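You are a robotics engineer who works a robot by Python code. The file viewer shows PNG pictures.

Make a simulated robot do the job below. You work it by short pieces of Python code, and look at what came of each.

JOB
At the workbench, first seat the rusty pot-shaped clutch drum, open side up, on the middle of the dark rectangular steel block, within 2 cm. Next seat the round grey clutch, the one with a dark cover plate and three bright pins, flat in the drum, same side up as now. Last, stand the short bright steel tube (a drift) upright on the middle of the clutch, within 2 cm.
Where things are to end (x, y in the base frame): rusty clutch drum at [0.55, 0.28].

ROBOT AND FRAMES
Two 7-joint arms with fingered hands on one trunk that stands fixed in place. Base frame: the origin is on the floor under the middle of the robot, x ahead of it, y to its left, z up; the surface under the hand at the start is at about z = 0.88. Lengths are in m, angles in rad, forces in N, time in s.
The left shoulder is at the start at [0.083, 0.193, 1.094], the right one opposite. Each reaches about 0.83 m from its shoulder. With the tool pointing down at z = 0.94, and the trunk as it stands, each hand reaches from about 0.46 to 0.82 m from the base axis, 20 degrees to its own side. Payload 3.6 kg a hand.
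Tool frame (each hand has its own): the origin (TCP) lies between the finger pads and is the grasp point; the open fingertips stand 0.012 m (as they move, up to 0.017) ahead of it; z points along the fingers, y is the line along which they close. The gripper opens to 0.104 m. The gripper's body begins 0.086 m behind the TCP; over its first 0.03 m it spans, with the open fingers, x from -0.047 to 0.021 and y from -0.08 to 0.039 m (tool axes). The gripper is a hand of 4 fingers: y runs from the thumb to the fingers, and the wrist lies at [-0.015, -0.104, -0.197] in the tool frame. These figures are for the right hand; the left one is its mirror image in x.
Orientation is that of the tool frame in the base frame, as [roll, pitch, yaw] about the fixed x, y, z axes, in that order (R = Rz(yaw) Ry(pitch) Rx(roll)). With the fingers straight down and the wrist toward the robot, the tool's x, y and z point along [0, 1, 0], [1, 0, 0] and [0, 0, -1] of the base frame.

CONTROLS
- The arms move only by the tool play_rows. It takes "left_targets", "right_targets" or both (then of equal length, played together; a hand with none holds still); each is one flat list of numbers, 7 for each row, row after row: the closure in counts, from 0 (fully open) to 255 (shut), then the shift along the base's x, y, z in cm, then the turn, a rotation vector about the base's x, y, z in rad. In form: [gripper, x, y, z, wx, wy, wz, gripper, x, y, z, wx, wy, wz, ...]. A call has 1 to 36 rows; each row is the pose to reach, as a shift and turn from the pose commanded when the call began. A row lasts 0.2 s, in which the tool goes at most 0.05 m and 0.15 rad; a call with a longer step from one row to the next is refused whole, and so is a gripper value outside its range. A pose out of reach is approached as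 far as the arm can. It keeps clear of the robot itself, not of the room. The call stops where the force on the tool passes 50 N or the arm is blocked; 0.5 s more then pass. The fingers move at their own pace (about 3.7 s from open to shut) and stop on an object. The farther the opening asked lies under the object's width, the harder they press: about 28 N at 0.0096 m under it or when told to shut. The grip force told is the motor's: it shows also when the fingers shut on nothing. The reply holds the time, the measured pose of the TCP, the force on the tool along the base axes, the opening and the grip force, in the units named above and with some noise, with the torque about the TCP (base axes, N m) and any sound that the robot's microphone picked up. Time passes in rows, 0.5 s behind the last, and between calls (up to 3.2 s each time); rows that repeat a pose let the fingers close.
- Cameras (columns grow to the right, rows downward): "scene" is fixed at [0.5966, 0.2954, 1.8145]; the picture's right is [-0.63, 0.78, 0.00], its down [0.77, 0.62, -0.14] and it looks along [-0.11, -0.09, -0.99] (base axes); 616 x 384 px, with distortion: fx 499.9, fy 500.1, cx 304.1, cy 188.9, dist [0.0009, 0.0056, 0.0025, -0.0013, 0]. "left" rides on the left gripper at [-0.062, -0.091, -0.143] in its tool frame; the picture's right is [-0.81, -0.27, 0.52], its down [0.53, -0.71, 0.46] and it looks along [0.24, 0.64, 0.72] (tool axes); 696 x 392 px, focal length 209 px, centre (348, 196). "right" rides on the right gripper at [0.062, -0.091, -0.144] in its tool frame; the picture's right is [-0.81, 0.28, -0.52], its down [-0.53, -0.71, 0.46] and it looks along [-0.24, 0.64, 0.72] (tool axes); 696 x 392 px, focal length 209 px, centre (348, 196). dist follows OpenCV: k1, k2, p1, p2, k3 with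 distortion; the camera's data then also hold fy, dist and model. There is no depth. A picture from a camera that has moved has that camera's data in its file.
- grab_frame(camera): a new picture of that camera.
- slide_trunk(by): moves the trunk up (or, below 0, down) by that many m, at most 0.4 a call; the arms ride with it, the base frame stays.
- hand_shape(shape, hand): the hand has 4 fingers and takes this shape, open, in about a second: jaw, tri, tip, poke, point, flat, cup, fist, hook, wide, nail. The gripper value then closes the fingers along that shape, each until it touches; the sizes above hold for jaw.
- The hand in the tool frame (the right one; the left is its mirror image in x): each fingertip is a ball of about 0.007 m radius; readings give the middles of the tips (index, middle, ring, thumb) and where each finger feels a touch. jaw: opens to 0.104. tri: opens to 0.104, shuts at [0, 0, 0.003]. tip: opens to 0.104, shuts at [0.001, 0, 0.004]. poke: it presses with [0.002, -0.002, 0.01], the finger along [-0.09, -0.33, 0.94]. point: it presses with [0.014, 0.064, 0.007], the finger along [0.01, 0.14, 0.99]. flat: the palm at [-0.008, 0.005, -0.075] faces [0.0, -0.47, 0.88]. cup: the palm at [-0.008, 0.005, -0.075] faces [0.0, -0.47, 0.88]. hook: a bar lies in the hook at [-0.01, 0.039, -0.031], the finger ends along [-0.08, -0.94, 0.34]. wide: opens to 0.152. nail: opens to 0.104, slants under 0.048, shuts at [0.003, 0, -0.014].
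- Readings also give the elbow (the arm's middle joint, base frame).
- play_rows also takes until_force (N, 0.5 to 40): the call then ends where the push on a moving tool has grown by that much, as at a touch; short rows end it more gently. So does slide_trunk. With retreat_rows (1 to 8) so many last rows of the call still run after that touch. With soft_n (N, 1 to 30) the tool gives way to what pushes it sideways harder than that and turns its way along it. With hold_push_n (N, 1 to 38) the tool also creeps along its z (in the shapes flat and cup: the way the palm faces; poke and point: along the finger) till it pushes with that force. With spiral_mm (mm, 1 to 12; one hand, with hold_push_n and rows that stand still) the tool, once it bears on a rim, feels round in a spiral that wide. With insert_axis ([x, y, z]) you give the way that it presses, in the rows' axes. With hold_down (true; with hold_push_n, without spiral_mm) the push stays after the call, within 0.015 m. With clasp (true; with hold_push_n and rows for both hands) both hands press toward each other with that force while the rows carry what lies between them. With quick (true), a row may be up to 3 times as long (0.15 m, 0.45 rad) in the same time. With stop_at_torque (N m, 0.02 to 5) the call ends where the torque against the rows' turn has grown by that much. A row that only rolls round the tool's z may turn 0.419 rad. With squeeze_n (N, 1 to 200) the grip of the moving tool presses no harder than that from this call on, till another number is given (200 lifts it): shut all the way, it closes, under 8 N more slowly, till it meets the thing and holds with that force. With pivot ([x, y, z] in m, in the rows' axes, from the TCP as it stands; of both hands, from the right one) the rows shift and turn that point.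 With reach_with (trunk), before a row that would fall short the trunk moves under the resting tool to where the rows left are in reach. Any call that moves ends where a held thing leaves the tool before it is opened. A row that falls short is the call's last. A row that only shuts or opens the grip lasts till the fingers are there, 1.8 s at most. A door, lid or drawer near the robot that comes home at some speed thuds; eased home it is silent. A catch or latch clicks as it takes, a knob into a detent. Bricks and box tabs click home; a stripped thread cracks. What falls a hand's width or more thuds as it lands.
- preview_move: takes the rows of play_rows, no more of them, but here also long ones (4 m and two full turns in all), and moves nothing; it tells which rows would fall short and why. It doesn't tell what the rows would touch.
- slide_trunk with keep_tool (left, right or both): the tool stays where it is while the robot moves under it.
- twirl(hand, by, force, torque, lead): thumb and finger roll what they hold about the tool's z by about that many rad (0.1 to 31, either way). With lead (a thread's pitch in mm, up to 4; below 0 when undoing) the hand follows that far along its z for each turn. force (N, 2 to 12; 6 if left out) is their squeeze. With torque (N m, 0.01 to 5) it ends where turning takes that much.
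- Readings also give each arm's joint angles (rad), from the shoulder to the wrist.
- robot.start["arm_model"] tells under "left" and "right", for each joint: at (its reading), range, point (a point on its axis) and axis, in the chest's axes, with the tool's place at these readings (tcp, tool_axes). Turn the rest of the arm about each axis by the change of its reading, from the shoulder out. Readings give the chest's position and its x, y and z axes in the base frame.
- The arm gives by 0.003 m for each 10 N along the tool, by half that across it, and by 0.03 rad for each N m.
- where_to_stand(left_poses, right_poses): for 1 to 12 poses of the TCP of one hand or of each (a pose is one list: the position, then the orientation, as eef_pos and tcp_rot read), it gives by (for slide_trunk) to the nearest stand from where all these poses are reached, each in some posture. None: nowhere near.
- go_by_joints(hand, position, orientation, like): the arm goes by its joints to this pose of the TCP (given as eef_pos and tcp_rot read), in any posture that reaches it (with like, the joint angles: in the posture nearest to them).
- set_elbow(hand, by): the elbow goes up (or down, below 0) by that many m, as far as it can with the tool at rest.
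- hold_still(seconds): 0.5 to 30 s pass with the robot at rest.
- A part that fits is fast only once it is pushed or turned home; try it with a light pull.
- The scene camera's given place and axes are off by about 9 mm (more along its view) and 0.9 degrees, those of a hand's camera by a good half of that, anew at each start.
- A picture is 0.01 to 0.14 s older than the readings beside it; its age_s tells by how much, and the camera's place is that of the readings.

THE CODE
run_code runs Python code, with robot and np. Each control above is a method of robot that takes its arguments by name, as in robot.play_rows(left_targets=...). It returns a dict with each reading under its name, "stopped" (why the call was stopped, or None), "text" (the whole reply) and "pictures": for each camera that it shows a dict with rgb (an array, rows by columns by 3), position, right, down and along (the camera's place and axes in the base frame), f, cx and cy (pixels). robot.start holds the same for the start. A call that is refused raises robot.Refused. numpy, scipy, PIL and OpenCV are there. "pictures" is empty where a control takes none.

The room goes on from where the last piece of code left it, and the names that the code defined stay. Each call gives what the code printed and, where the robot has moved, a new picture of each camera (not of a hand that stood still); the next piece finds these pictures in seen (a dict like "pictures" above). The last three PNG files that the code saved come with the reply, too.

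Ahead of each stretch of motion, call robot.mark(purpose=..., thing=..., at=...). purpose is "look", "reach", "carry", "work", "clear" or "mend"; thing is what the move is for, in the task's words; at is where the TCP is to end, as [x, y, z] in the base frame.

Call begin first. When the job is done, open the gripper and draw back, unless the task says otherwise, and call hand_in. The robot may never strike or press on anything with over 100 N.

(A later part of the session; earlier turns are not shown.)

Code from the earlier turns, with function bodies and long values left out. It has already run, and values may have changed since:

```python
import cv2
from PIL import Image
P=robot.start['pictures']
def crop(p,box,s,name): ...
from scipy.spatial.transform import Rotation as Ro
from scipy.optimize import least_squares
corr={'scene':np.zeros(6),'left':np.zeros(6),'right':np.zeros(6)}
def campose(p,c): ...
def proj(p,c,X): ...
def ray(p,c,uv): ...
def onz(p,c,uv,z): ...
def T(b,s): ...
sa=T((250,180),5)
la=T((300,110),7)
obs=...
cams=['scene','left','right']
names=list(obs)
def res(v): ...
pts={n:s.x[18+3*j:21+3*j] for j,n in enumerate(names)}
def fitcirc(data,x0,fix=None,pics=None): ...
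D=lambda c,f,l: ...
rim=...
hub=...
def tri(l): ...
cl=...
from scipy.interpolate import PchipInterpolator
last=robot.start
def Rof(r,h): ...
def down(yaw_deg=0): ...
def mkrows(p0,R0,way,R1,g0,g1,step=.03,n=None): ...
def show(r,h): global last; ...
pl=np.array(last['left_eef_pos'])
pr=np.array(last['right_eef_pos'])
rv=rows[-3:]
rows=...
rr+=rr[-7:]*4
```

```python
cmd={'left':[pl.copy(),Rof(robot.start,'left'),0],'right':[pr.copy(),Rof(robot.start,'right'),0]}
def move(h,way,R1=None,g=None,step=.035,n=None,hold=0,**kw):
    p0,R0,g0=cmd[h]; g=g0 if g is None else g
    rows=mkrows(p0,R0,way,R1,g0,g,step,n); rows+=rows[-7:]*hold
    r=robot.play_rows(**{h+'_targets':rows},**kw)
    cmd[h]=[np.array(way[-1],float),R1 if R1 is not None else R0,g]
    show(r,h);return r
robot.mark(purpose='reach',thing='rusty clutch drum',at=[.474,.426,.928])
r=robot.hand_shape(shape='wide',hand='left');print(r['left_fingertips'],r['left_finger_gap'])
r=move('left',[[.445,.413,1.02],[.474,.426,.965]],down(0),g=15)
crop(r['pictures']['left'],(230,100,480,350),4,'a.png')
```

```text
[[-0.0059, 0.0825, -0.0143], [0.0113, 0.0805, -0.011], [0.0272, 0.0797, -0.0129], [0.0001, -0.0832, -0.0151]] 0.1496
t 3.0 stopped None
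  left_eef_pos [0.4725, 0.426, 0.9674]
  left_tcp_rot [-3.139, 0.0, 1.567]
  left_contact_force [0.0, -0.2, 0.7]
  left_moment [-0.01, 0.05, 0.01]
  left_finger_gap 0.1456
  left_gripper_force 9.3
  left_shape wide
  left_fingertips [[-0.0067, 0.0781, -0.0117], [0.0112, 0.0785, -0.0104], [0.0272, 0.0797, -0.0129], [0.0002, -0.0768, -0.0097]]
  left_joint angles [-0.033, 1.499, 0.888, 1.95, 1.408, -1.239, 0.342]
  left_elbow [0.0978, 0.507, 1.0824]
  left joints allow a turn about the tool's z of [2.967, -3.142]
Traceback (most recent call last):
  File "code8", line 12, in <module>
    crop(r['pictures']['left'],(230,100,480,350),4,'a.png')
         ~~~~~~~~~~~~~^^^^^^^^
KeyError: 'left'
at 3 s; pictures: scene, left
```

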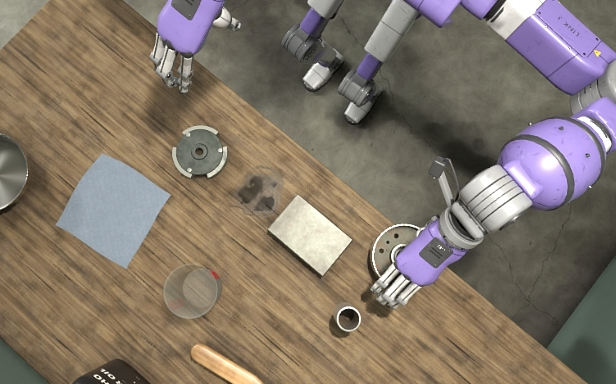

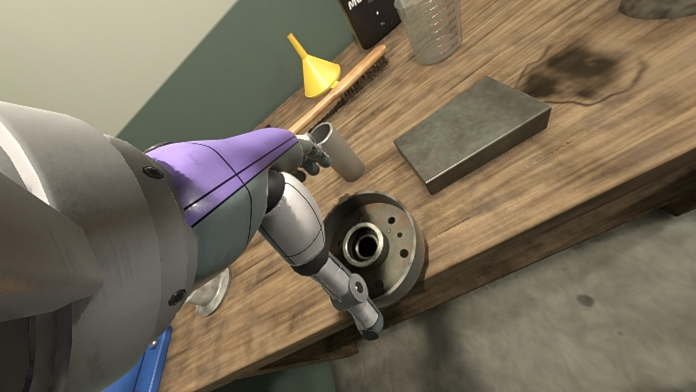

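```python
def circ(c,z,r): a=np.linspace(0,2*np.pi,49);return np.c_[c[0]+r*np.cos(a),c[1]+r*np.sin(a),np.full(49,z)]
def over(p,c,curves,box,s,name):
    im=np.array(Image.fromarray(p['rgb']).crop(box).resize(((box[2]-box[0])*s,(box[3]-box[1])*s),Image.BICUBIC))
    cols=[(255,0,0),(0,255,0),(0,200,255),(255,255,0),(255,0,255)]
    for i,X in enumerate(curves):
        for uv in (proj(p,c,X)-box[:2])*s: cv2.circle(im,tuple(int(round(x)) for x in uv),2,cols[i%5],-1)
    Image.fromarray(im).save(name)
def tips(r,h): return np.array(r[h+'_eef_pos'])+Rof(r,h).apply(r[h+'_fingertips'])
L1=seen['left'];dc=[.4738,.430]
over(L1,corr['left'],[circ(dc,.9357,.0575),circ(dc,.928,.023),tips(last,'left'),circ([.6167,.4169],.9716,.0207),np.array([pts[k] for k in 'ABCD'])],(280,100,460,350),5,'a.png')
crop(L1,(315,180,440,315),8,'b.png')
print(last['text'])
```

```text
time: 3.0
left_eef_pos: [0.4725, 0.426, 0.9674]
left_tcp_rot: [-3.139, 0.0, 1.567]
left_contact_force: [0.0, -0.2, 0.7]
left_moment: [-0.01, 0.05, 0.01]
left_finger_gap: 0.1456
left_gripper_force: 9.3
left_shape: wide
left_fingertips: [[-0.0067, 0.0781, -0.0117], [0.0112, 0.0785, -0.0104], [0.0272, 0.0797, -0.0129], [0.0002, -0.0768, -0.0097]]
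left_joint angles: [-0.033, 1.499, 0.888, 1.95, 1.408, -1.239, 0.342]
left_elbow: [0.0978, 0.507, 1.0824]
right_eef_pos: [0.4578, 0.0096, 1.1371]
right_tcp_rot: [3.141, 0.0, 1.57]
right_contact_force: [0.4, -0.8, 0.2]
right_moment: [-0.01, -0.01, -0.02]
right_finger_gap: 0.1036
right_gripper_force: 0.1
right_shape: jaw
right_fingertips: [[0.0063, 0.0589, 0.0028], [-0.011, 0.0591, 0.0047], [-0.0278, 0.0598, 0.0001], [0.0003, -0.0581, 0.0021]]
right_joint angles: [2.543, 0.339, -1.183, 1.85, -1.726, 1.922, -1.702]
right_elbow: [0.3588, -0.2711, 1.2222]
left joints allow a turn about the tool's z of: [2.967, -3.142]
trunk travel left (down, up): [-0.325, 0.212]
chest position: [0.0661, -0.0004, 1.1041]
chest axes: [[0.8386, 0.0, -0.5448], [0.0, 1.0, 0.0], [0.5448, 0.0, 0.8386]]
at 3 s; pictures: a.png, b.png
```

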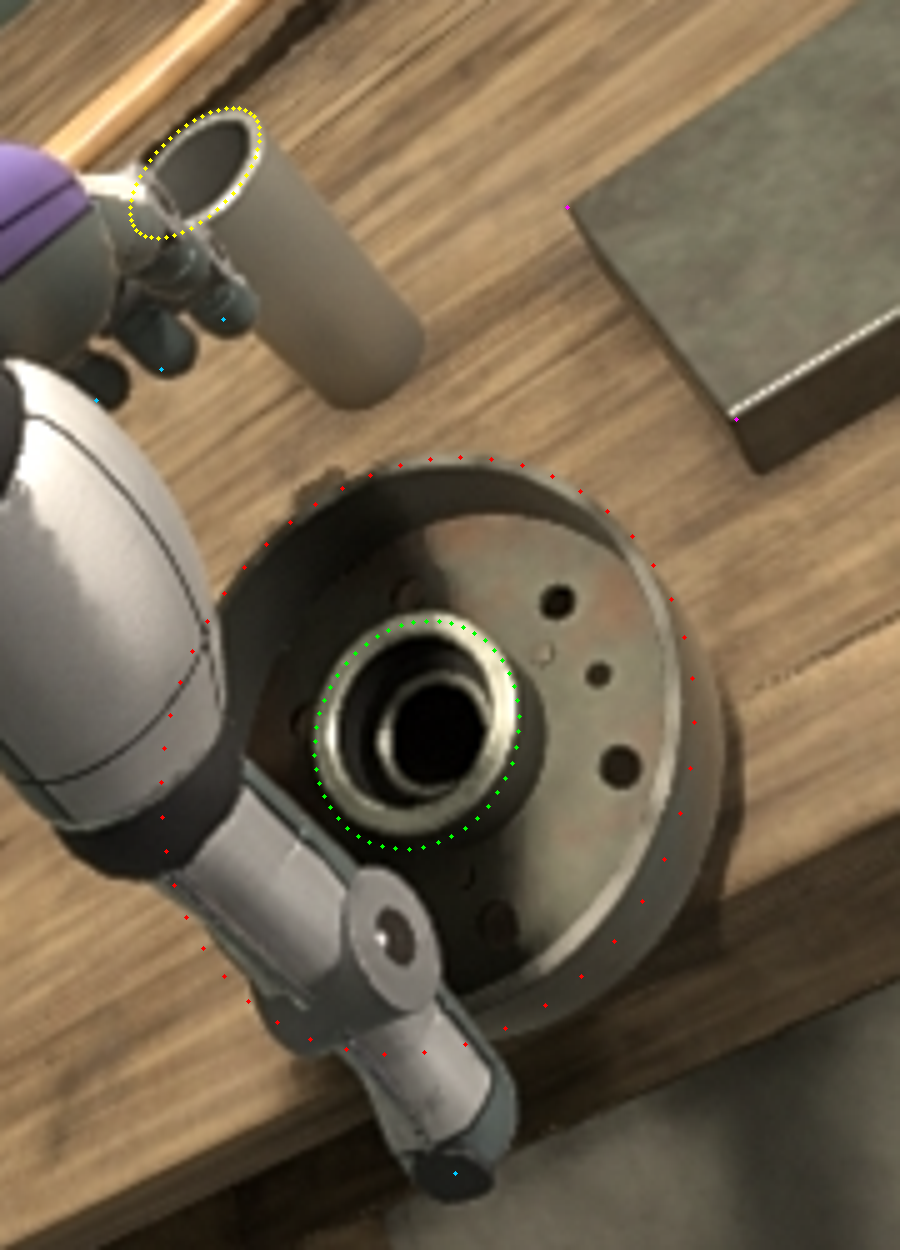

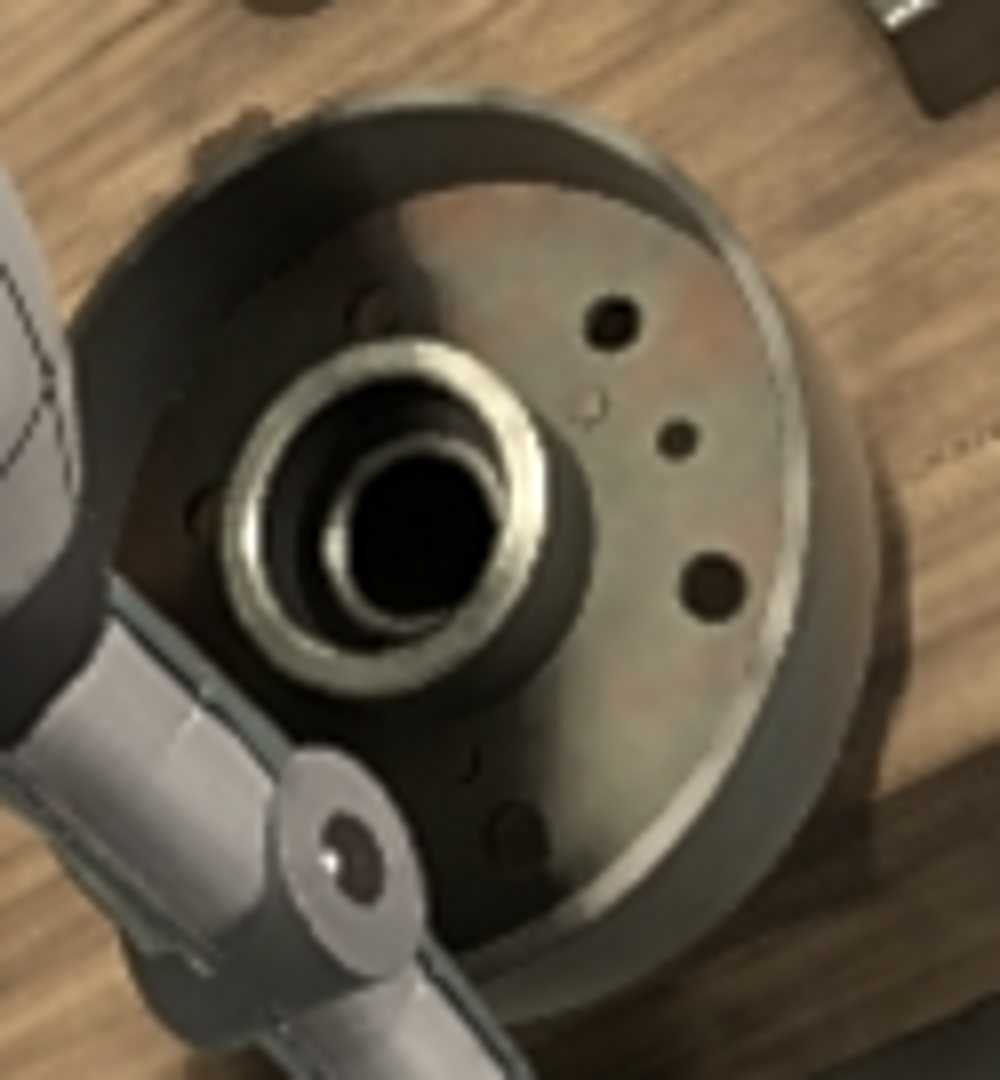

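```python
g=robot.grab_frame(camera='left');print(g['text'][:600]);L1b=g['pictures']['left'];print(L1['position'],L1b['position'],L1['age_s'])
over(L1b,corr['left'],[circ(dc,.9357,.0575),circ(dc,.928,.023)],(315,180,440,315),8,'a.png')
t=T((315,180),8);k=(L1,corr['left'])
rim2=D(k,t,[(75,325),(190,190),(450,87),(660,160),(775,305),(810,460),(785,640),(715,785),(590,915),(480,962)])
print(fitcirc(rim+rim2,[.48,.43,.94,.06]),fitcirc(rim[:8]+rim2,[.48,.43,.94,.06]),fitcirc(rim[8:]+rim2,[.48,.43,.94,.06]))
hub2=D(k,t,[(222,540),(400,338),(549,490),(365,697),(280,395),(495,635),(505,380),(262,650)])
print(fitcirc(hub+hub2,[.48,.43,.94,.02]))
in2=D(k,t,[(450,107),(650,178),(755,310),(784,460),(760,630),(695,765),(578,900)])
z=fitcirc(rim+rim2,[.48,.43,.94,.06])[0][2]
print(fitcirc(in2,[.48,.43,.94,.06],{2:z}),fitcirc(rim2,[.48,.43,.94,.06],{2:z}))
```

```text
taken
[0.3815 0.3632 1.1095] [0.3815 0.3632 1.1095] 0.053
(array([0.4745, 0.4302, 0.9356, 0.0568]), np.float64(0.001407470995037038)) (array([0.4748, 0.43  , 0.937 , 0.0565]), np.float64(0.0014626002657937114)) (array([0.4751, 0.4296, 0.9351, 0.0561]), np.float64(0.0012941400138211248))
(array([0.4747, 0.4292, 0.9286, 0.023 ]), np.float64(0.0007235871291460605))
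(array([0.4759, 0.4295, 0.9356, 0.0533]), np.float64(0.000270107128544232)) (array([0.4763, 0.4286, 0.9356, 0.0553]), np.float64(0.00029269236440493396))
at 3 s; pictures: a.png
```

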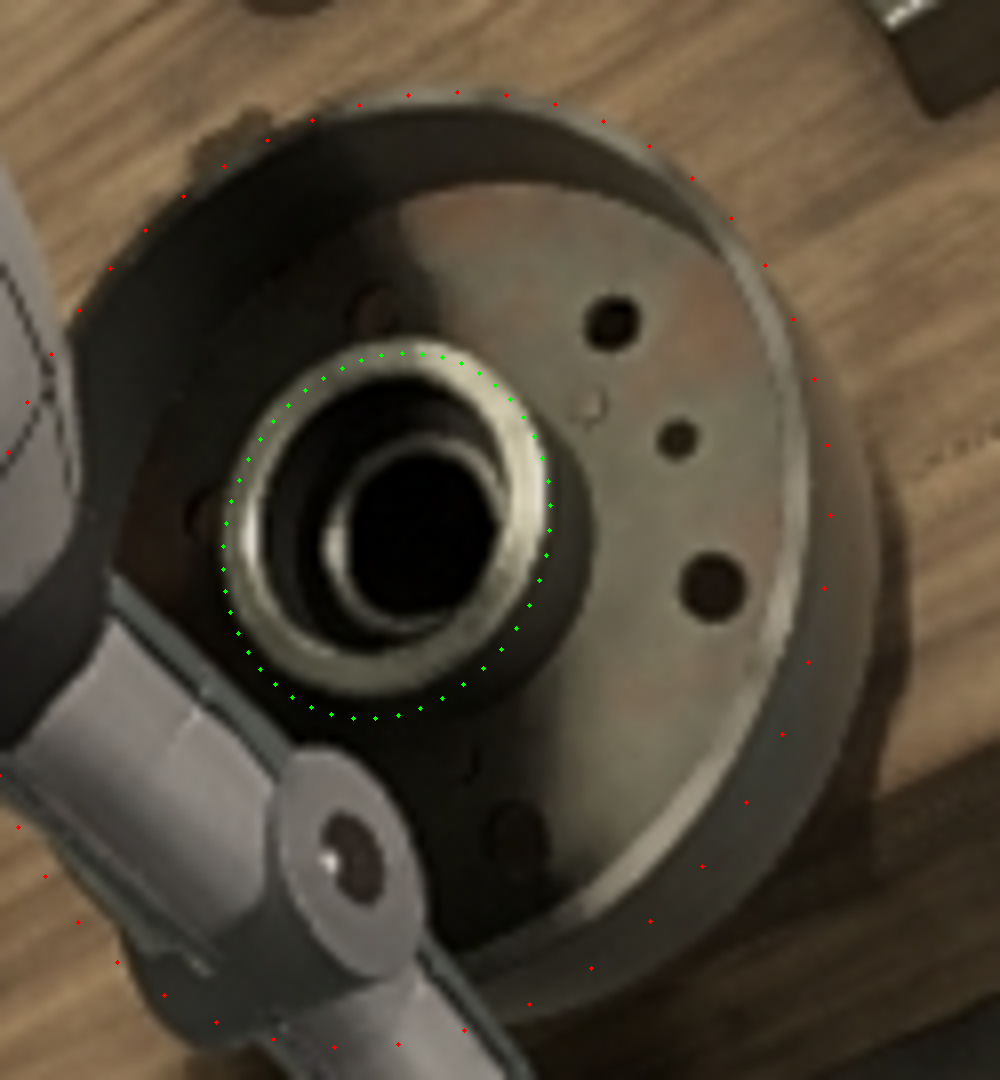

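```python
robot.mark(purpose='reach',thing='rusty clutch drum',at=[.4755,.4255,.922])
r=move('left',[[.476,.4255,.921]],g=35,step=.02)
r=move('left',[[.476,.4255,.921]],g=95,n=3,hold=1,squeeze_n=25)
```

```text
t 4.3 stopped None
  left_eef_pos [0.4747, 0.4249, 0.9226]
  left_tcp_rot [-3.141, 0.0, 1.567]
  left_contact_force [0.7, -0.3, 0.4]
  left_moment [0.04, 0.01, -0.01]
  left_finger_gap 0.1324
  left_gripper_force 0.1
  left_shape wide
  left_fingertips [[-0.0063, 0.0712, -0.0064], [0.0111, 0.0734, -0.0044], [0.0271, 0.0732, -0.0091], [-0.0001, -0.0714, -0.0049]]
  left_joint angles [-0.08, 1.471, 0.806, 1.969, 1.339, -1.127, 0.36]
  left_elbow [0.092, 0.5046, 1.0722]
  left joints allow a turn about the tool's z of [2.967, -2.793]
t 6.4 stopped None
  left_eef_pos [0.4753, 0.4248, 0.9252]
  left_tcp_rot [-3.134, -0.003, 1.568]
  left_contact_force [-3.2, 0.4, 4.0]
  left_mean force [-1.9, 0.11, 1.5]
  left_moment [0.03, 0.37, -0.03]
  left_finger_gap 0.1142
  left_gripper_force 24.6
  left_shape wide
  left_fingertips [[-0.0068, 0.0632, -0.0002], [0.0106, 0.0639, -0.0002], [0.0276, 0.0608, 0.0001], [-0.0009, -0.06, 0.0019]]
  left_touch [[-0.0059, 0.0586, -0.0104], [0.0106, 0.0587, -0.0001], [0.025, 0.057, -0.0017], [0.0004, -0.0544, -0.0087]]
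  left_joint angles [-0.079, 1.477, 0.81, 1.965, 1.346, -1.14, 0.358]
  left_elbow [0.0943, 0.5038, 1.0735]
  right_mean force [0.21, -0.07, 0.11]
  left joints allow a turn about the tool's z of [2.967, -2.793]
at 6 s; pictures: scene, left
```

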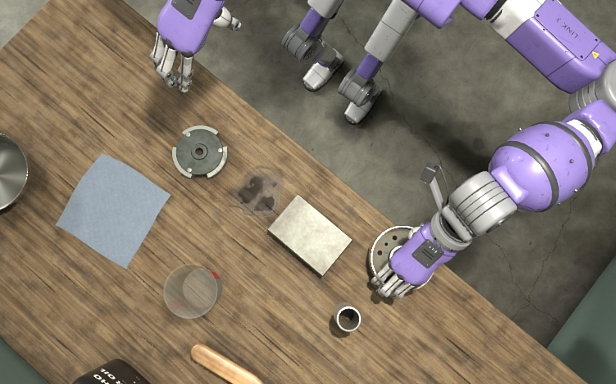

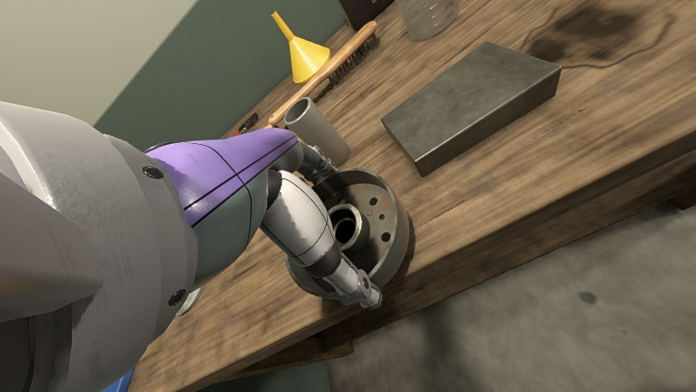

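```python
L2=seen['left'];r2=last
robot.mark(purpose='carry',thing='rusty clutch drum',at=[.548,.275,.951])
r=move('left',[[.476,.4245,.955],[.486,.39,.976],[.525,.305,.976],[.549,.276,.965]],step=.028,hold=2)
print(r['text'][-400:])
```

```text
t 9.7 stopped None
  left_eef_pos [0.5499, 0.2761, 0.9668]
  left_tcp_rot [-3.139, 0.0, 1.57]
  left_contact_force [1.6, -0.7, -6.8]
  left_mean force [0.21, -0.14, -6.53]
  left_moment [-0.05, 0.02, 0.01]
  left_finger_gap 0.1131
  left_gripper_force 25.1
  left_shape wide
  left_fingertips [[-0.0068, 0.0632, -0.0002], [0.0098, 0.0638, 0.0009], [0.027, 0.0608, -0.0006], [0.0006, -0.0598, 0.0011]]
  left_touch [[-0.0066, 0.0579, -0.0101], [0.01, 0.0592, 0.0015], [0.025, 0.0571, -0.0006], [-0.0004, -0.0547, -0.0085]]
  left_joint angles [-0.246, 2.033, 0.88, 1.967, 1.365, -1.004, 0.901]
  left_elbow [0.2142, 0.4605, 1.1909]
  right_mean force [-0.04, -0.07, 0.08]
  left joints allow a turn about the tool's z of [2.443, -1.92]
.0278, 0.0598, 0.0001], [0.0003, -0.0581, 0.0021]]
right_joint angles: [2.539, 0.339, -1.183, 1.852, -1.726, 1.922, -1.702]
right_elbow: [0.3573, -0.2692, 1.2197]
left joints allow a turn about the tool's z of: [2.443, -1.92]
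trunk travel left (down, up): [-0.325, 0.212]
chest position: [0.0664, 0.0005, 1.1042]
chest axes: [[0.8387, -0.0001, -0.5445], [0.0, 1.0, -0.0002], [0.5445, 0.0002, 0.8387]]
at 10 s; pictures: scene, left
```

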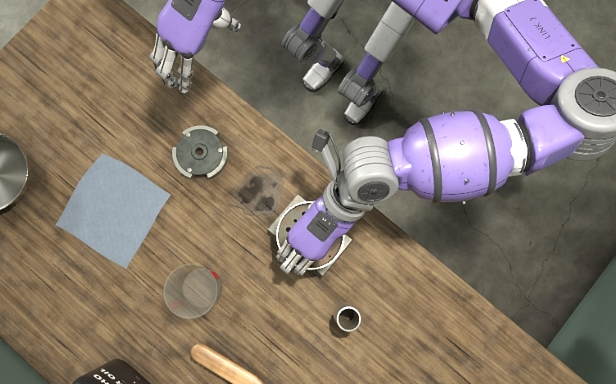

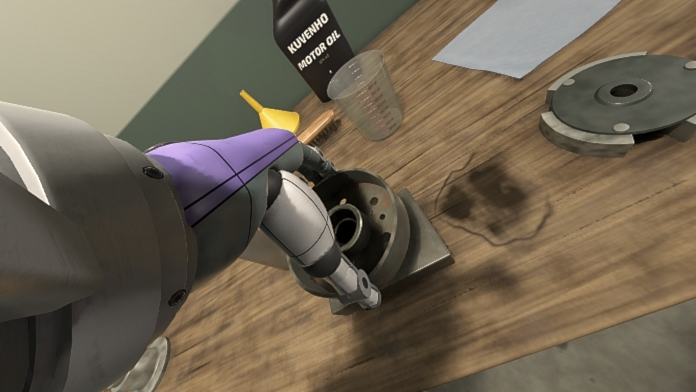

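```python
L3=seen['left'];r3=last
crop(L3,(525,35,696,170),7,'a.png')
r=move('left',[[.548,.274,.946]],n=8,until_force=5)
print(r['text'][:300])
```

```text
t 11.5 stopped stopped in row 7 (left hand): the force on the tool changed by as much as was asked; the commanded pose now lies on the row's line, as far along as the tool got
  left_eef_pos [0.5488, 0.2739, 0.9562]
  left_tcp_rot [-3.138, -0.001, 1.57]
  left_contact_force [0.0, -0.2, -4.6]
  left_moment [-0.01, 0.08, 0.0]
  left_finger_gap 0.1118
  left_gripper_force 20.8
  left_shape wide
  left_fingertips [[-0.0068, 0.0632, -0.0002], [0.0116, 0.0643, 0.0017], [0.027, 0.0608, -0.0006], [0.0001, -0.0604, 0.0006]]
  left_touch [[-0.0061, 0.0576, -0.0088], [0.01, 0.0595, 0.0008], [0.0249, 0.0561, -0.0024], [-0.0001, -0.0545, -0.008]]
  left_joint angles [-0.26, 2.037, 0.866, 1.977, 1.339, -0.986, 0.927]
  left_elbow [0.2162, 0.4615, 1.1865]
  left joints allow a turn about the tool's z of [2.443, -1.92]
  stopped in row 7 (left hand) the force on the tool changed by as much as was asked; the commanded pose now lies on the row's line, as far along as the tool got
time: 11.5
left_eef_pos: [0.5488, 0.2739, 0.9562]
left_tcp_rot: [-3.138, -0.001, 1.57]
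left_contact_force: [0.0, -0.2, -4.6]
left_moment: [-0.01, 0.08, 0.0]
left_finger_gap: 0.1118
left_gripper_force: 20.8
left_shape: wide
left_fingertips: [[-0.0068, 0.0632, -0.0002], [0.0116, 0.0643, 0.0017], [0.02
at 12 s; pictures: scene, left, a.png
```

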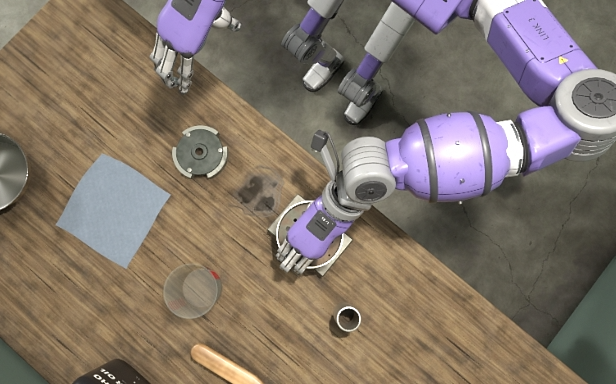

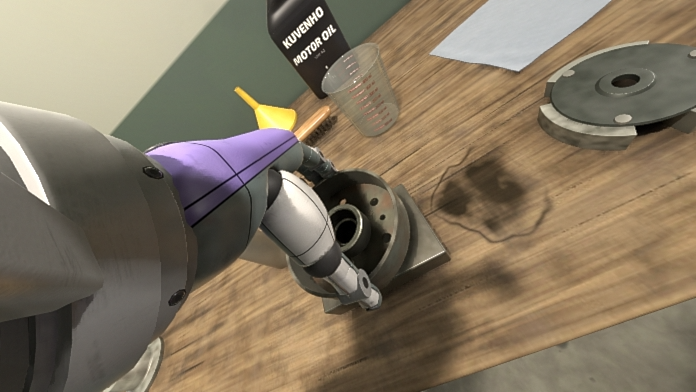

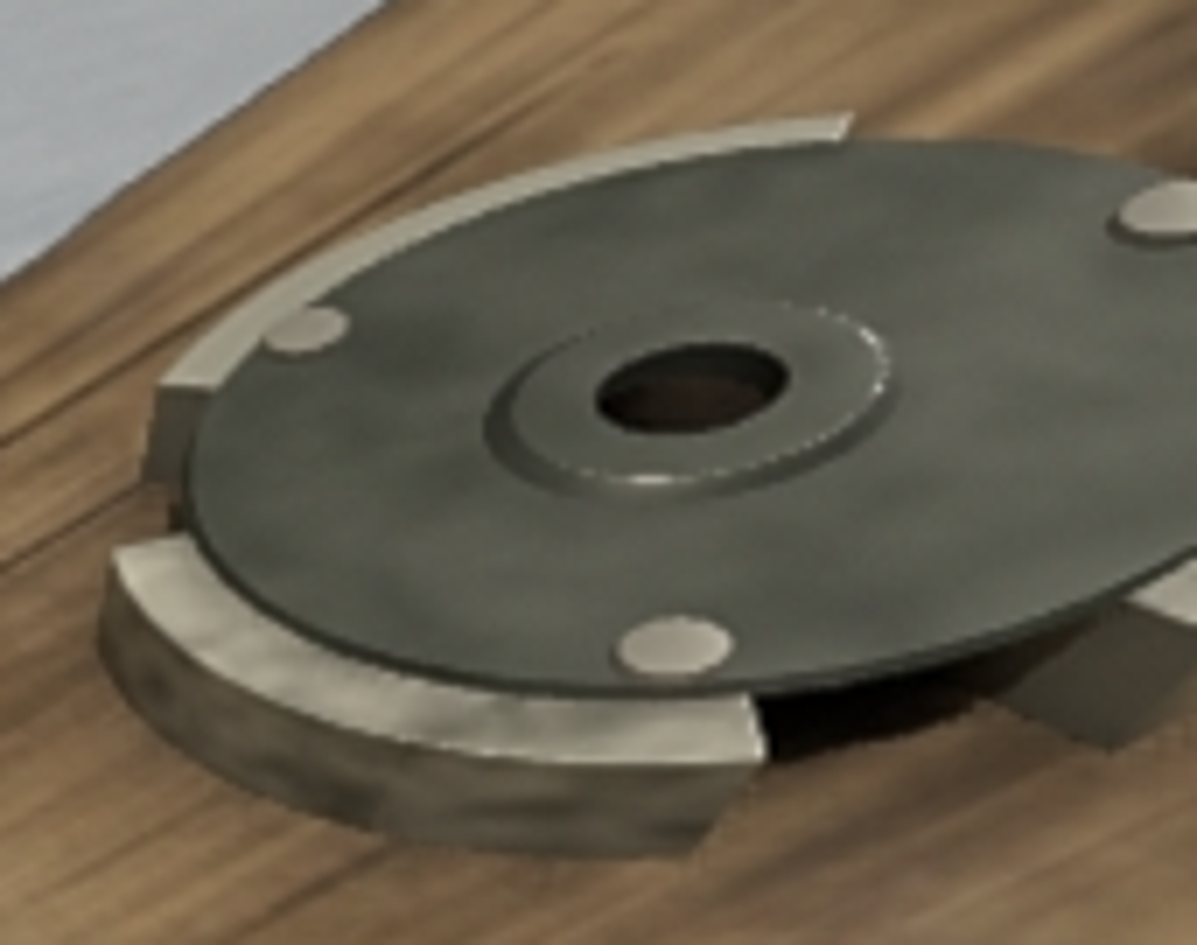

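```python
cmd['left'][0]=np.array([.5484,.2748,.954])
r=move('left',[[.5484,.2748,.9518]],n=1,hold=2)
if r['left_mean force'][2]>-3.5:
    robot.mark(purpose='clear',thing='rusty clutch drum',at=[.5488,.274,.954])
    r=move('left',[[.5484,.2748,.9518]],g=30,n=3)
```

```text
t 12.5 stopped None
  left_eef_pos [0.5484, 0.2743, 0.9562]
  left_tcp_rot [-3.139, -0.001, 1.569]
  left_contact_force [0.7, -0.4, 1.0]
  left_mean force [0.26, -1.13, -0.46]
  left_moment [0.03, 0.06, 0.0]
  left_finger_gap 0.1027
  left_gripper_force 22.2
  left_shape wide
  left_fingertips [[-0.0068, 0.0632, -0.0002], [0.0116, 0.0643, 0.0017], [0.0272, 0.06, 0.0002], [0.0001, -0.0604, 0.0006]]
  left_touch [[-0.0053, 0.058, -0.01], [0.0108, 0.0594, 0.0008], [0.0252, 0.0564, -0.0011], [-0.0009, -0.056, -0.0082]]
  left_joint angles [-0.258, 2.033, 0.864, 1.979, 1.335, -0.986, 0.925]
  left_elbow [0.2131, 0.4598, 1.1869]
  right_mean force [0.17, 0.21, 0.13]
  left joints allow a turn about the tool's z of [2.443, -1.92]
t 16.1 stopped None
  left_eef_pos [0.5468, 0.2752, 0.9561]
  left_tcp_rot [-3.141, 0.001, 1.569]
  left_contact_force [-0.3, -0.4, 0.2]
  left_mean force [-0.04, -0.22, -0.22]
  left_moment [0.0, 0.02, 0.0]
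  left_finger_gap 0.1337
  left_gripper_force 0.1
  left_shape wide
  left_fingertips [[-0.0061, 0.0734, -0.007], [0.0116, 0.073, -0.0043], [0.0274, 0.075, -0.0097], [0.0004, -0.074, -0.0068]]
  left_joint angles [-0.258, 2.033, 0.864, 1.979, 1.335, -0.984, 0.927]
  left_elbow [0.2131, 0.4598, 1.1869]
  right_mean force [0.1, -0.12, -0.15]
  left joints allow a turn about the tool's z of [2.443, -1.92]
at 16 s; pictures: scene, left
```

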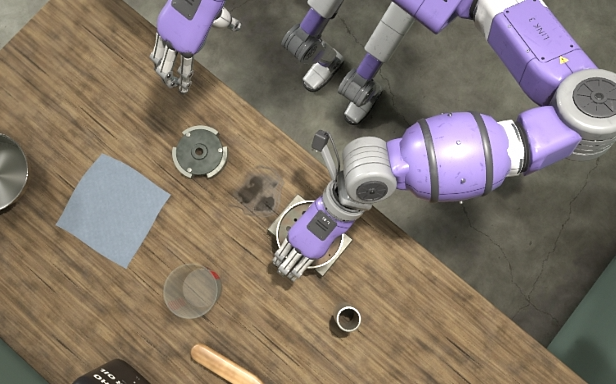

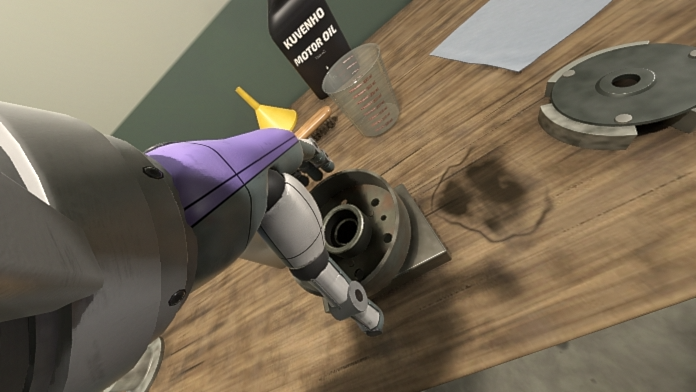

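```python
L4=seen['left'];r4=last
print(onz(P['scene'],corr['scene'],(192,291),.97))
crop(L4,(280,160,460,320),6,'a.png')
p0,R0,g0=cmd['left']
wayL=[[.548,.274,.99],[.552,.22,1.003],[.56,.08,.975],[.5645,.0235,.925]]
rl=mkrows(p0,R0,wayL,down(-46),30,40,step=.04);n=len(rl)//7
rr=mkrows(pr,cmd['right'][1],[pr+[-.02,-.17,0]],None,0,0,n=8);rr+=rr[-7:]*(n-8)
print(n,robot.preview_move(left_targets=rl,right_targets=rr)['text'])
```

```text
[0.7484 0.1907 0.97  ]
13 every row is in reach
left fingertips at the last pose, as now bent (base frame): [[0.611, -0.033, 0.934], [0.623, -0.022, 0.933], [0.636, -0.011, 0.936], [0.512, 0.077, 0.934]]
right fingertips at the last pose, as now bent (base frame): [[0.495, -0.154, 1.135], [0.496, -0.171, 1.134], [0.496, -0.188, 1.138], [0.378, -0.16, 1.136]]
at 16 s; pictures: scene, a.png
```

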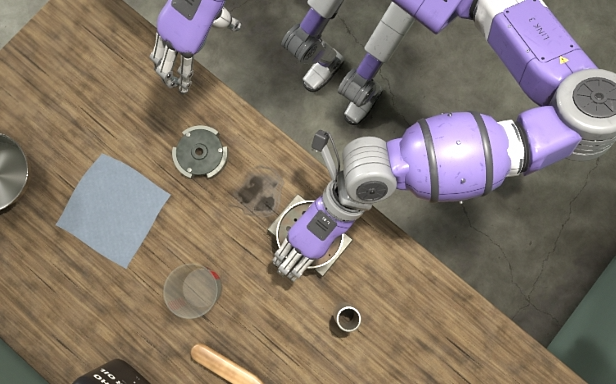

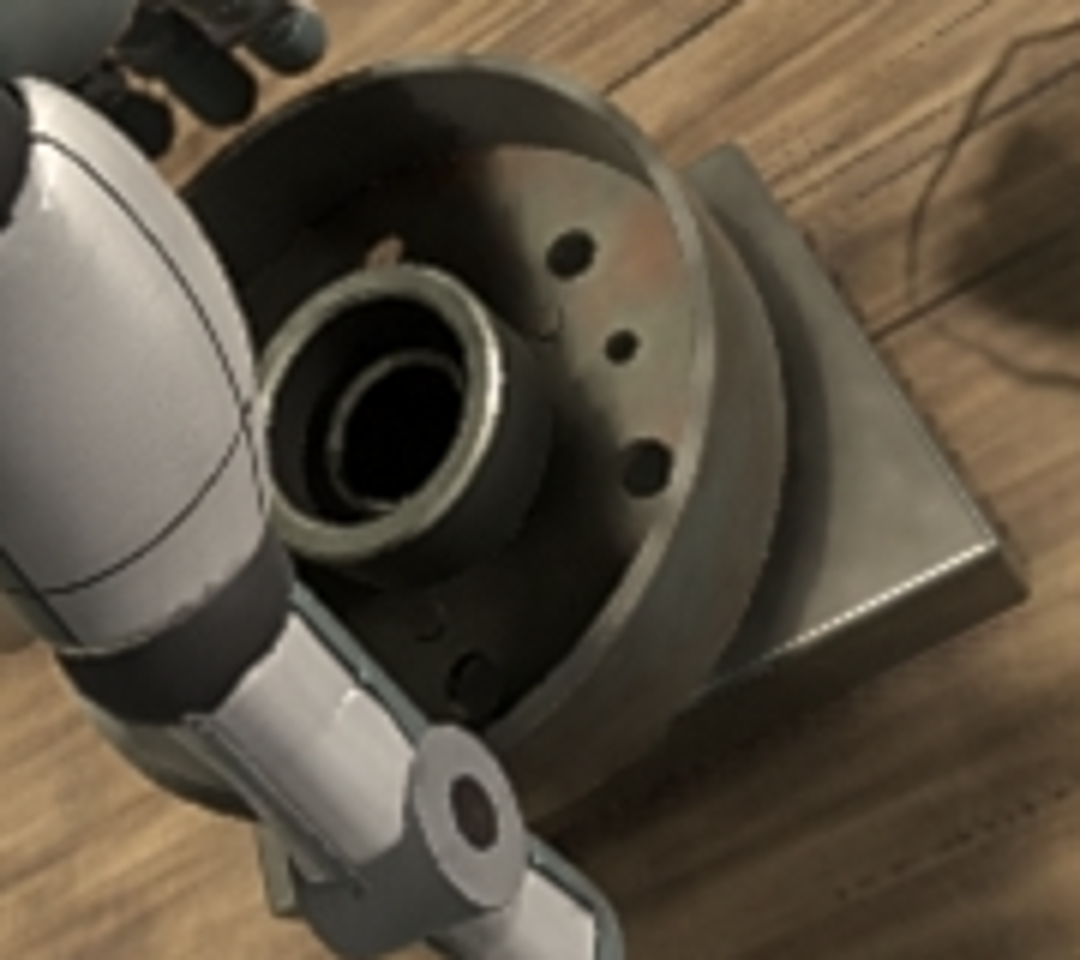

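```python
robot.mark(purpose='reach',thing='grey clutch',at=[.564,.024,.899])
r=robot.play_rows(left_targets=rl,right_targets=rr);show(r,'left')
cmd['left']=[np.array(wayL[-1]),down(-46),40];cmd['right'][0]=pr+[-.02,-.17,0]
print(r['chest position'],r['right_eef_pos'])
```

```text
t 19.2 stopped None
  left_eef_pos [0.5634, 0.0242, 0.9291]
  left_tcp_rot [-3.141, -0.003, 0.775]
  left_contact_force [0.0, 0.4, 0.0]
  left_moment [-0.01, -0.02, 0.04]
  left_finger_gap 0.1296
  left_gripper_force 0.1
  left_shape wide
  left_fingertips [[-0.0064, 0.0707, -0.0048], [0.0107, 0.0705, -0.0041], [0.0269, 0.0721, -0.0073], [0.0, -0.0721, -0.0057]]
  left_joint angles [-0.604, 2.562, 1.147, 1.756, 1.607, -0.712, 0.412]
  left_elbow [0.3413, 0.3401, 1.1862]
  left joints allow a turn about the tool's z of [0.524, -0.349]
  right joints allow a turn about the tool's z of [0.698, -0.873]
[0.0659, 0.0003, 1.1041] [0.4363, -0.1608, 1.1371]
at 19 s; pictures: scene, right, left
```

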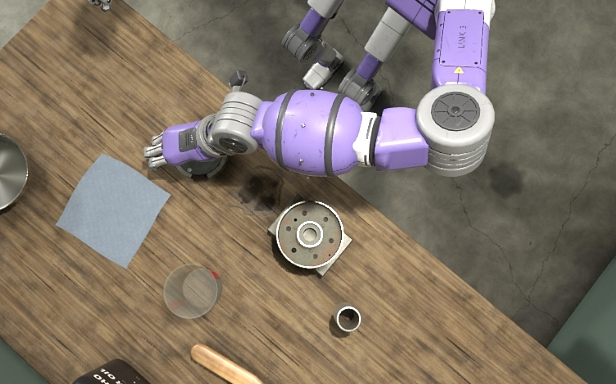

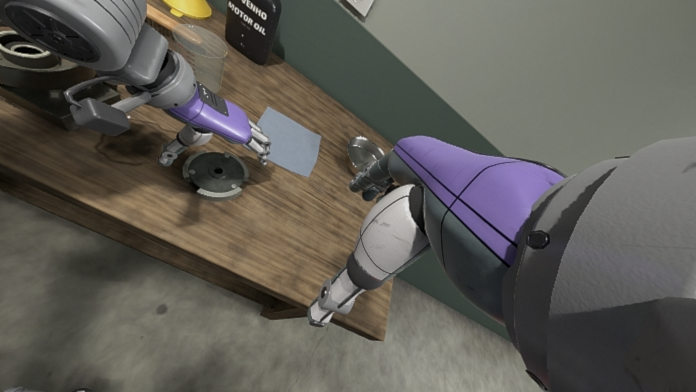

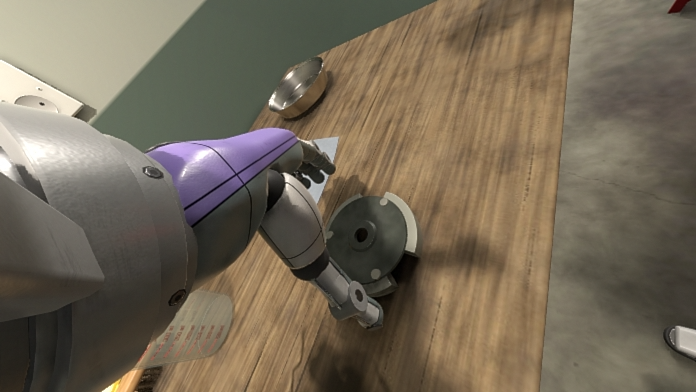

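```python
L5=seen['left'];S5=seen['scene'];R5=seen['right'];r5=last
cc=[.5637,.0241]
over(L5,corr['left'],[circ(cc,.8998,.0513),circ(cc,.9027,.0433),tips(last,'left'),np.array([pts[k] for k in names[6:]])],(290,150,440,340),6,'a.png')
crop(S5,(260,190,360,285),10,'b.png')
over(R5,corr['right'],[circ(cc,.8998,.0513),circ(cc,.9027,.0433),tips(last,'left'),np.array([pts[k] for k in names[6:]])],(145,115,285,215),8,'c.png')
```

```text
at 19 s; pictures: a.png, b.png, c.png
```

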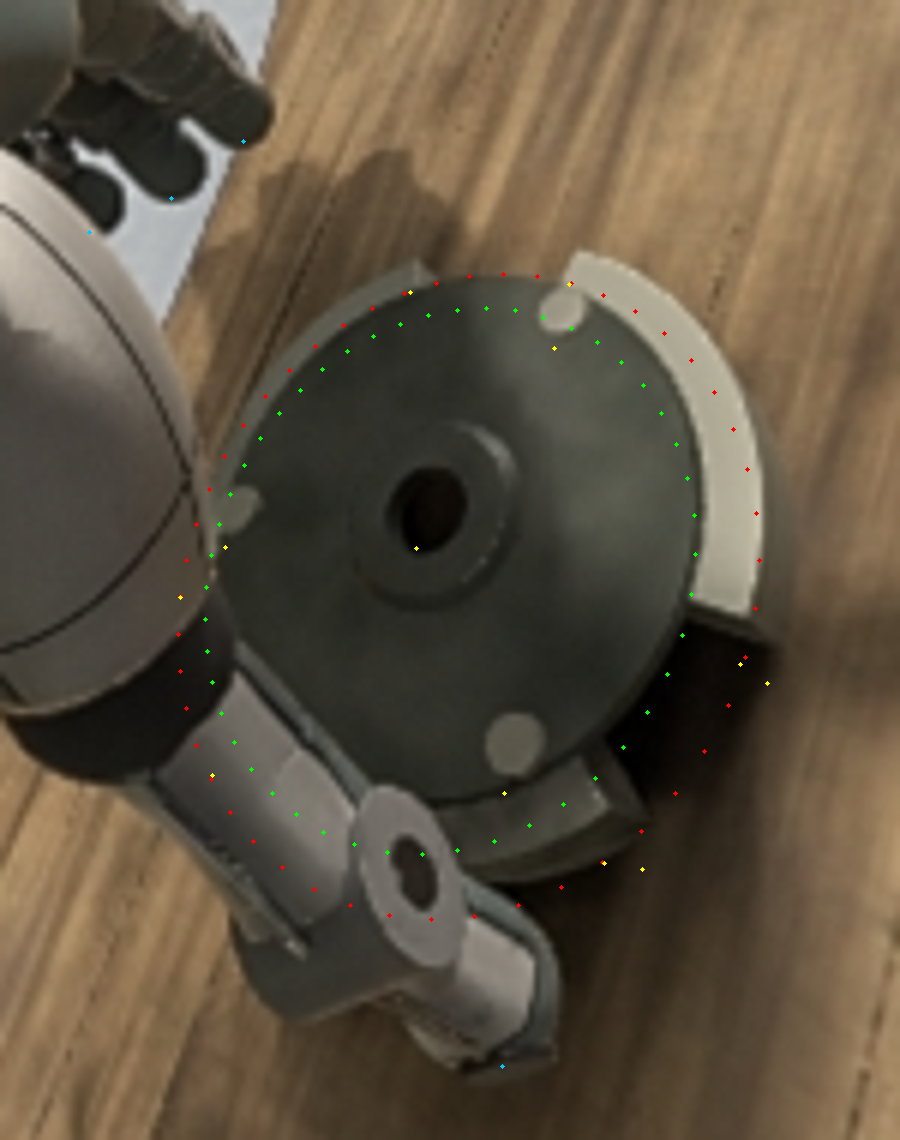

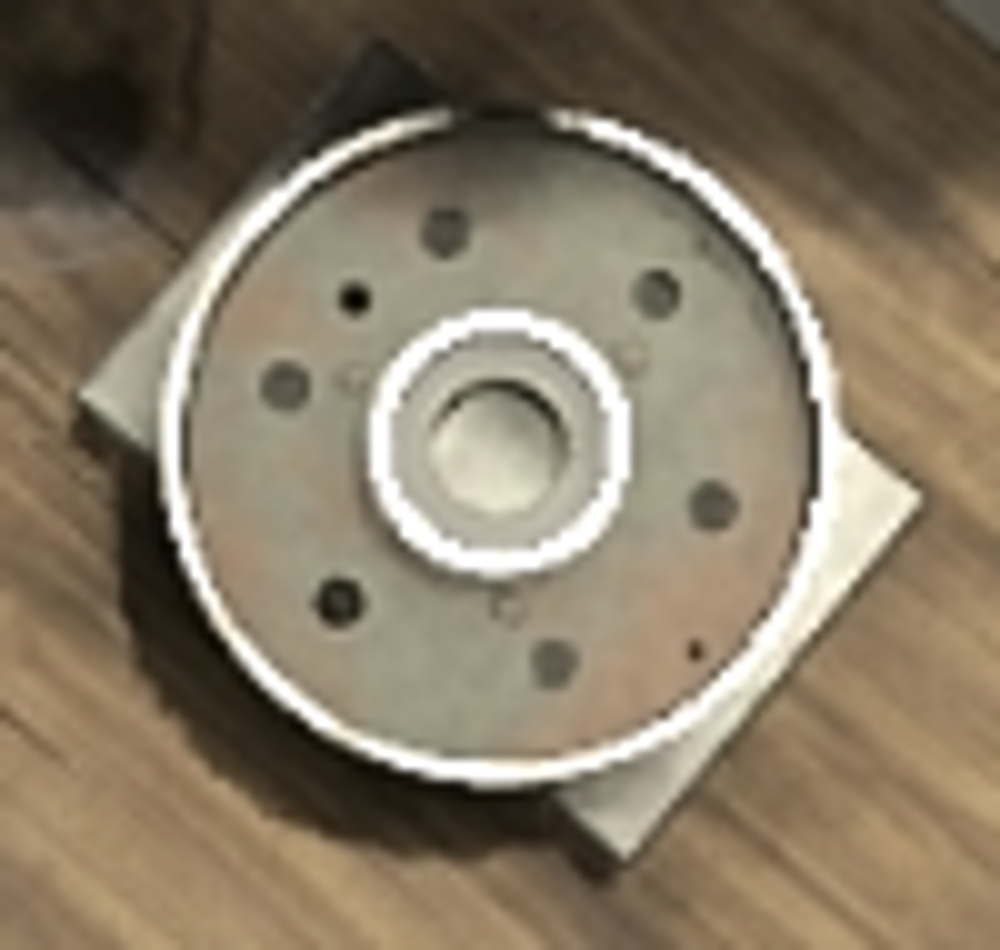

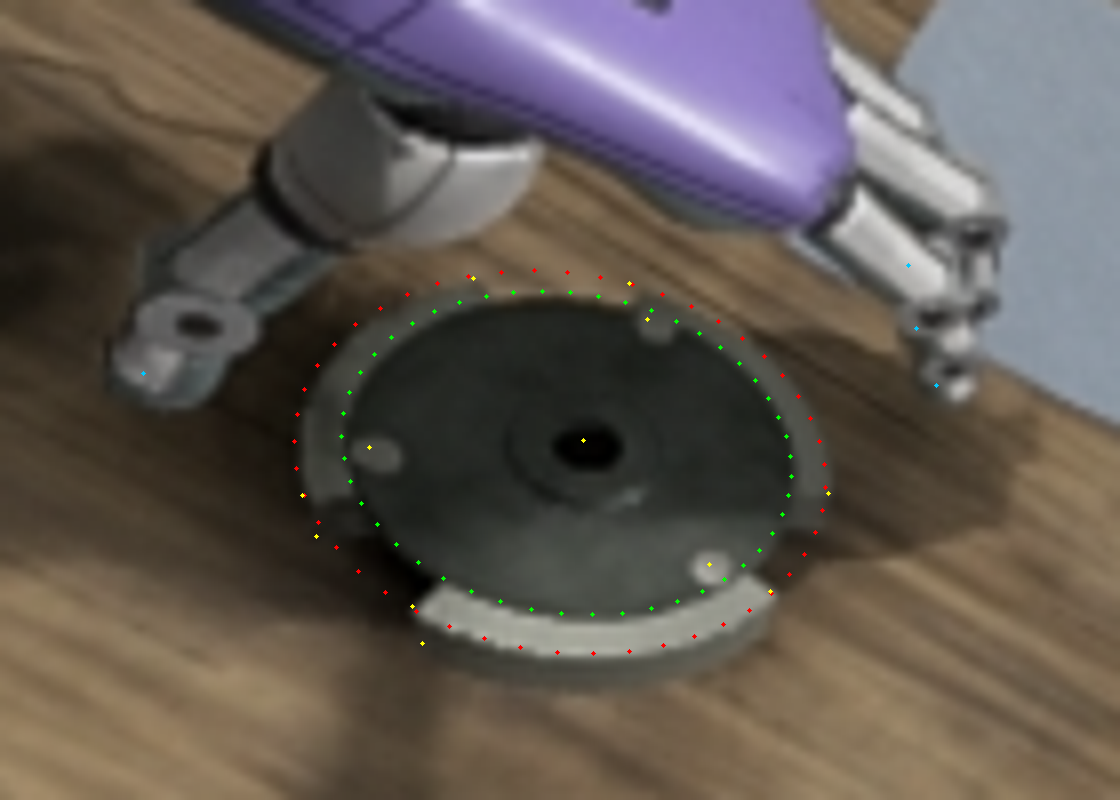

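```python
pics={'scene':('scene',P['scene']),'left':('left',P['left']),'right':('right',P['right']),'L1':('left',L1),'L3':('left',L3),'L4':('left',L4),'L5':('left',L5),'R5':('right',R5)}
O={k:dict(v) for k,v in obs.items()}
def add(pic,t,d):
    for k,v in d.items(): O.setdefault(k,{})[pic]=t(*v)
add('L1',T((280,100),5),dict(C=(565,207),B=(729,416),Bb=(761,474)))
add('L1',T((315,180),8),dict(h1=(612,323),h2=(677,440),h4=(712,587),h5=(515,840)))
add('scene',sa,dict(h1=(657,353),h2=(689,312),h4=(731,278),h5=(836,309)))
add('left',la,dict(h1=(433,685),h2=(461,738),h5=(372,923)))
add('L3',T((525,35),7),dict(p3=(306,328),p2=(677,645),hole=(693,388),S3b=(854,113),S3a=(159,384),S2b=(113,550),S2a=(766,760),S2ab=(692,857)))
l4=T((280,160),6);s5=T((260,190),10);l5=T((290,150),6)
add('L4',l4,dict(A=(999,543),Ab=(1029,596),D=(737,143),g1=(571,253),g2=(621,346),g4=(646,468),g5=(475,685)))
add('scene',s5,dict(g1=(285,385),g2=(354,299),g4=(445,232),g5=(657,293)))
add('L5',l5,dict(p1=(562,311),p2=(514,743),p3=(233,510),hole=(427,509),S3b=(417,258),S1a=(579,250),S1b=(750,614),S2a=(611,808),S1bb=(772,645),S2ab=(648,822)))
add('R5',T((145,115),8),dict(p1=(710,568),p2=(378,454),p3=(657,327),hole=(588,446),S1a=(773,598),S1b=(416,612)))
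tp5=tips(r5,'left');tp4=tips(r4,'left')
known=[('L5',tp5[0],l5(240,115),1.5),('L5',tp5[1],l5(172,168),1.5),('L5',tp5[2],l5(97,200),1.5),('L4',tp4[0],l4(295,42),1.5),('L4',tp4[1],l4(223,94),1.5)]
def bundle():
    nm=list(O);pk=[k for k in pics if k!='scene'];npk=len(pk);b=18+6*npk
    def cof(v,k,own=True):
        i=cams.index(pics[k][0]);c=v[6*i:6*i+6].copy()
        if k!='scene' and own: j=pk.index(k);c+=v[18+6*j:24+6*j]
        return c
    def res(v):
        r=[]
        for i,c in enumerate(cams):
            k=1 if c=='scene' else .55
            r+=list(v[6*i:6*i+3]/(.007*k))+list(v[6*i+3:6*i+6]/(.012*k))
        r+=list((v[18:b].reshape(-1,6)/[.0007,.0007,.0007,.002,.002,.002]).ravel())
        X=v[b:].reshape(-1,3)
        for k in pics:
            idx=[j for j,n in enumerate(nm) if k in O[n]]
            r+=list(((proj(pics[k][1],cof(v,k),X[idx])-[O[nm[j]][k] for j in idx])/.4).ravel())
        for k,Xk,uv,sg in known: r+=list((proj(pics[k][1],cof(v,k,False),Xk)[0]-uv)/sg)
        return np.array(r)
    s=least_squares(res,np.r_[np.zeros(b),np.concatenate([pts.get(n,[.52,.3,.92]) for n in nm])],x_scale=.01)
    print('cost',s.cost,len(s.fun),np.abs(s.fun).max(),s.fun[-10:])
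    for i,c in enumerate(cams): corr[c]=s.x[6*i:6*i+6];print(c,corr[c])
    print(s.x[18:b].reshape(-1,6))
    pts.update({n:s.x[b+3*j:b+3+3*j] for j,n in enumerate(nm)})
    return {k:cof(s.x,k) for k in pics}
CK=bundle()
for n in O: print(n,pts[n])
cl5=D((L5,CK['L5']),l5,[(417,258),(300,340),(225,450),(579,250),(690,320),(750,430),(763,520),(750,614),(611,808),(540,845),(470,865)])
print(fitcirc(cl+cl5,[.56,.02,.9,.05]));cc=fitcirc(cl+cl5,[.56,.02,.9,.05])[0]
for n in names:
    if n[0] in 'Sp': q=pts[n]-cc[:3];print(n,np.degrees(np.arctan2(q[1],q[0])).round(1),np.hypot(q[0],q[1]).round(4))
rimS=D('scene',s5,[(170,445),(828,445),(500,775),(267,213),(733,213),(267,678),(733,678)])
rimL=D((L4,CK['L4']),l4,[(200,178),(330,85),(460,62),(590,105),(675,200),(706,350),(685,480),(620,610),(510,725)])
print('rim mid',fitcirc(rimS+rimL,[.55,.28,.96,.05]))
```

```text
cost 30.557313955988228 266 1.9616103230787285 [ 0.2502  0.1354 -0.1706  0.4525 -0.8033  0.6768 -0.4224 -0.9302  0.1538  0.4361]
scene [ 0.0066  0.     -0.0011  0.0022 -0.     -0.0217]
left [ 0.0008  0.0076 -0.0058  0.0003 -0.0002 -0.0021]
right [ 0.0028 -0.0006 -0.0005 -0.0017  0.0045  0.0019]
[[ 0.     -0.     -0.0001  0.0012  0.0003 -0.0005]
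 [-0.      0.0001  0.     -0.0011  0.0003  0.0003]
 [-0.0001  0.0001 -0.0002  0.0001  0.0002  0.0008]
 [ 0.0005  0.0001  0.0001 -0.0011  0.0001  0.0002]
 [-0.0002 -0.0006  0.0002  0.001  -0.0006 -0.0002]
 [ 0.0001  0.0004 -0.0002 -0.0008  0.0005 -0.0003]
 [ 0.0001 -0.0002 -0.0001  0.0009  0.0001 -0.0001]]
A [0.5056 0.2149 0.9077]
B [0.5042 0.3444 0.9093]
C [0.5882 0.3452 0.9094]
D [0.5888 0.2148 0.9084]
Ab [0.5044 0.2154 0.8824]
Bb [0.5036 0.344  0.8823]
p1 [ 0.5508 -0.0144  0.9036]
p2 [0.5346 0.0509 0.9039]
p3 [0.5994 0.0323 0.9041]
hole [0.5615 0.0228 0.9044]
S1a [ 0.5545 -0.0279  0.8992]
S1b [0.5098 0.0237 0.8991]
S2a [0.5205 0.054  0.8987]
S2b [0.5879 0.0672 0.8987]
S3a [0.6087 0.0431 0.8989]
S3b [ 0.5869 -0.0227  0.8984]
S2ab [0.5213 0.0538 0.8808]
S1bb [0.5112 0.0238 0.8817]
h1 [0.4859 0.3962 0.9104]
h2 [0.467  0.3957 0.9098]
h4 [0.4478 0.3999 0.9109]
h5 [0.4322 0.4349 0.9114]
g1 [0.5643 0.2452 0.9401]
g2 [0.5451 0.2446 0.94  ]
g4 [0.5259 0.249  0.9404]
g5 [0.5103 0.284  0.9403]
(array([0.5616, 0.0229, 0.8982, 0.0516]), np.float64(0.0005894699153122781))
p1 -106.2 0.0389
p2 134.0 0.0389
p3 14.0 0.0389
S1a -98.0 0.0513
S1b 179.1 0.0518
S2a 142.9 0.0515
S2b 59.3 0.0515
S3a 23.2 0.0512
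S3b -61.0 0.0521
S2ab 142.5 0.0508
S1bb 178.9 0.0504
rim mid (array([0.5492, 0.2806, 0.9638, 0.0556]), np.float64(0.0003540940880189159))
at 19 s; pictures: none, as the robot has not moved
```

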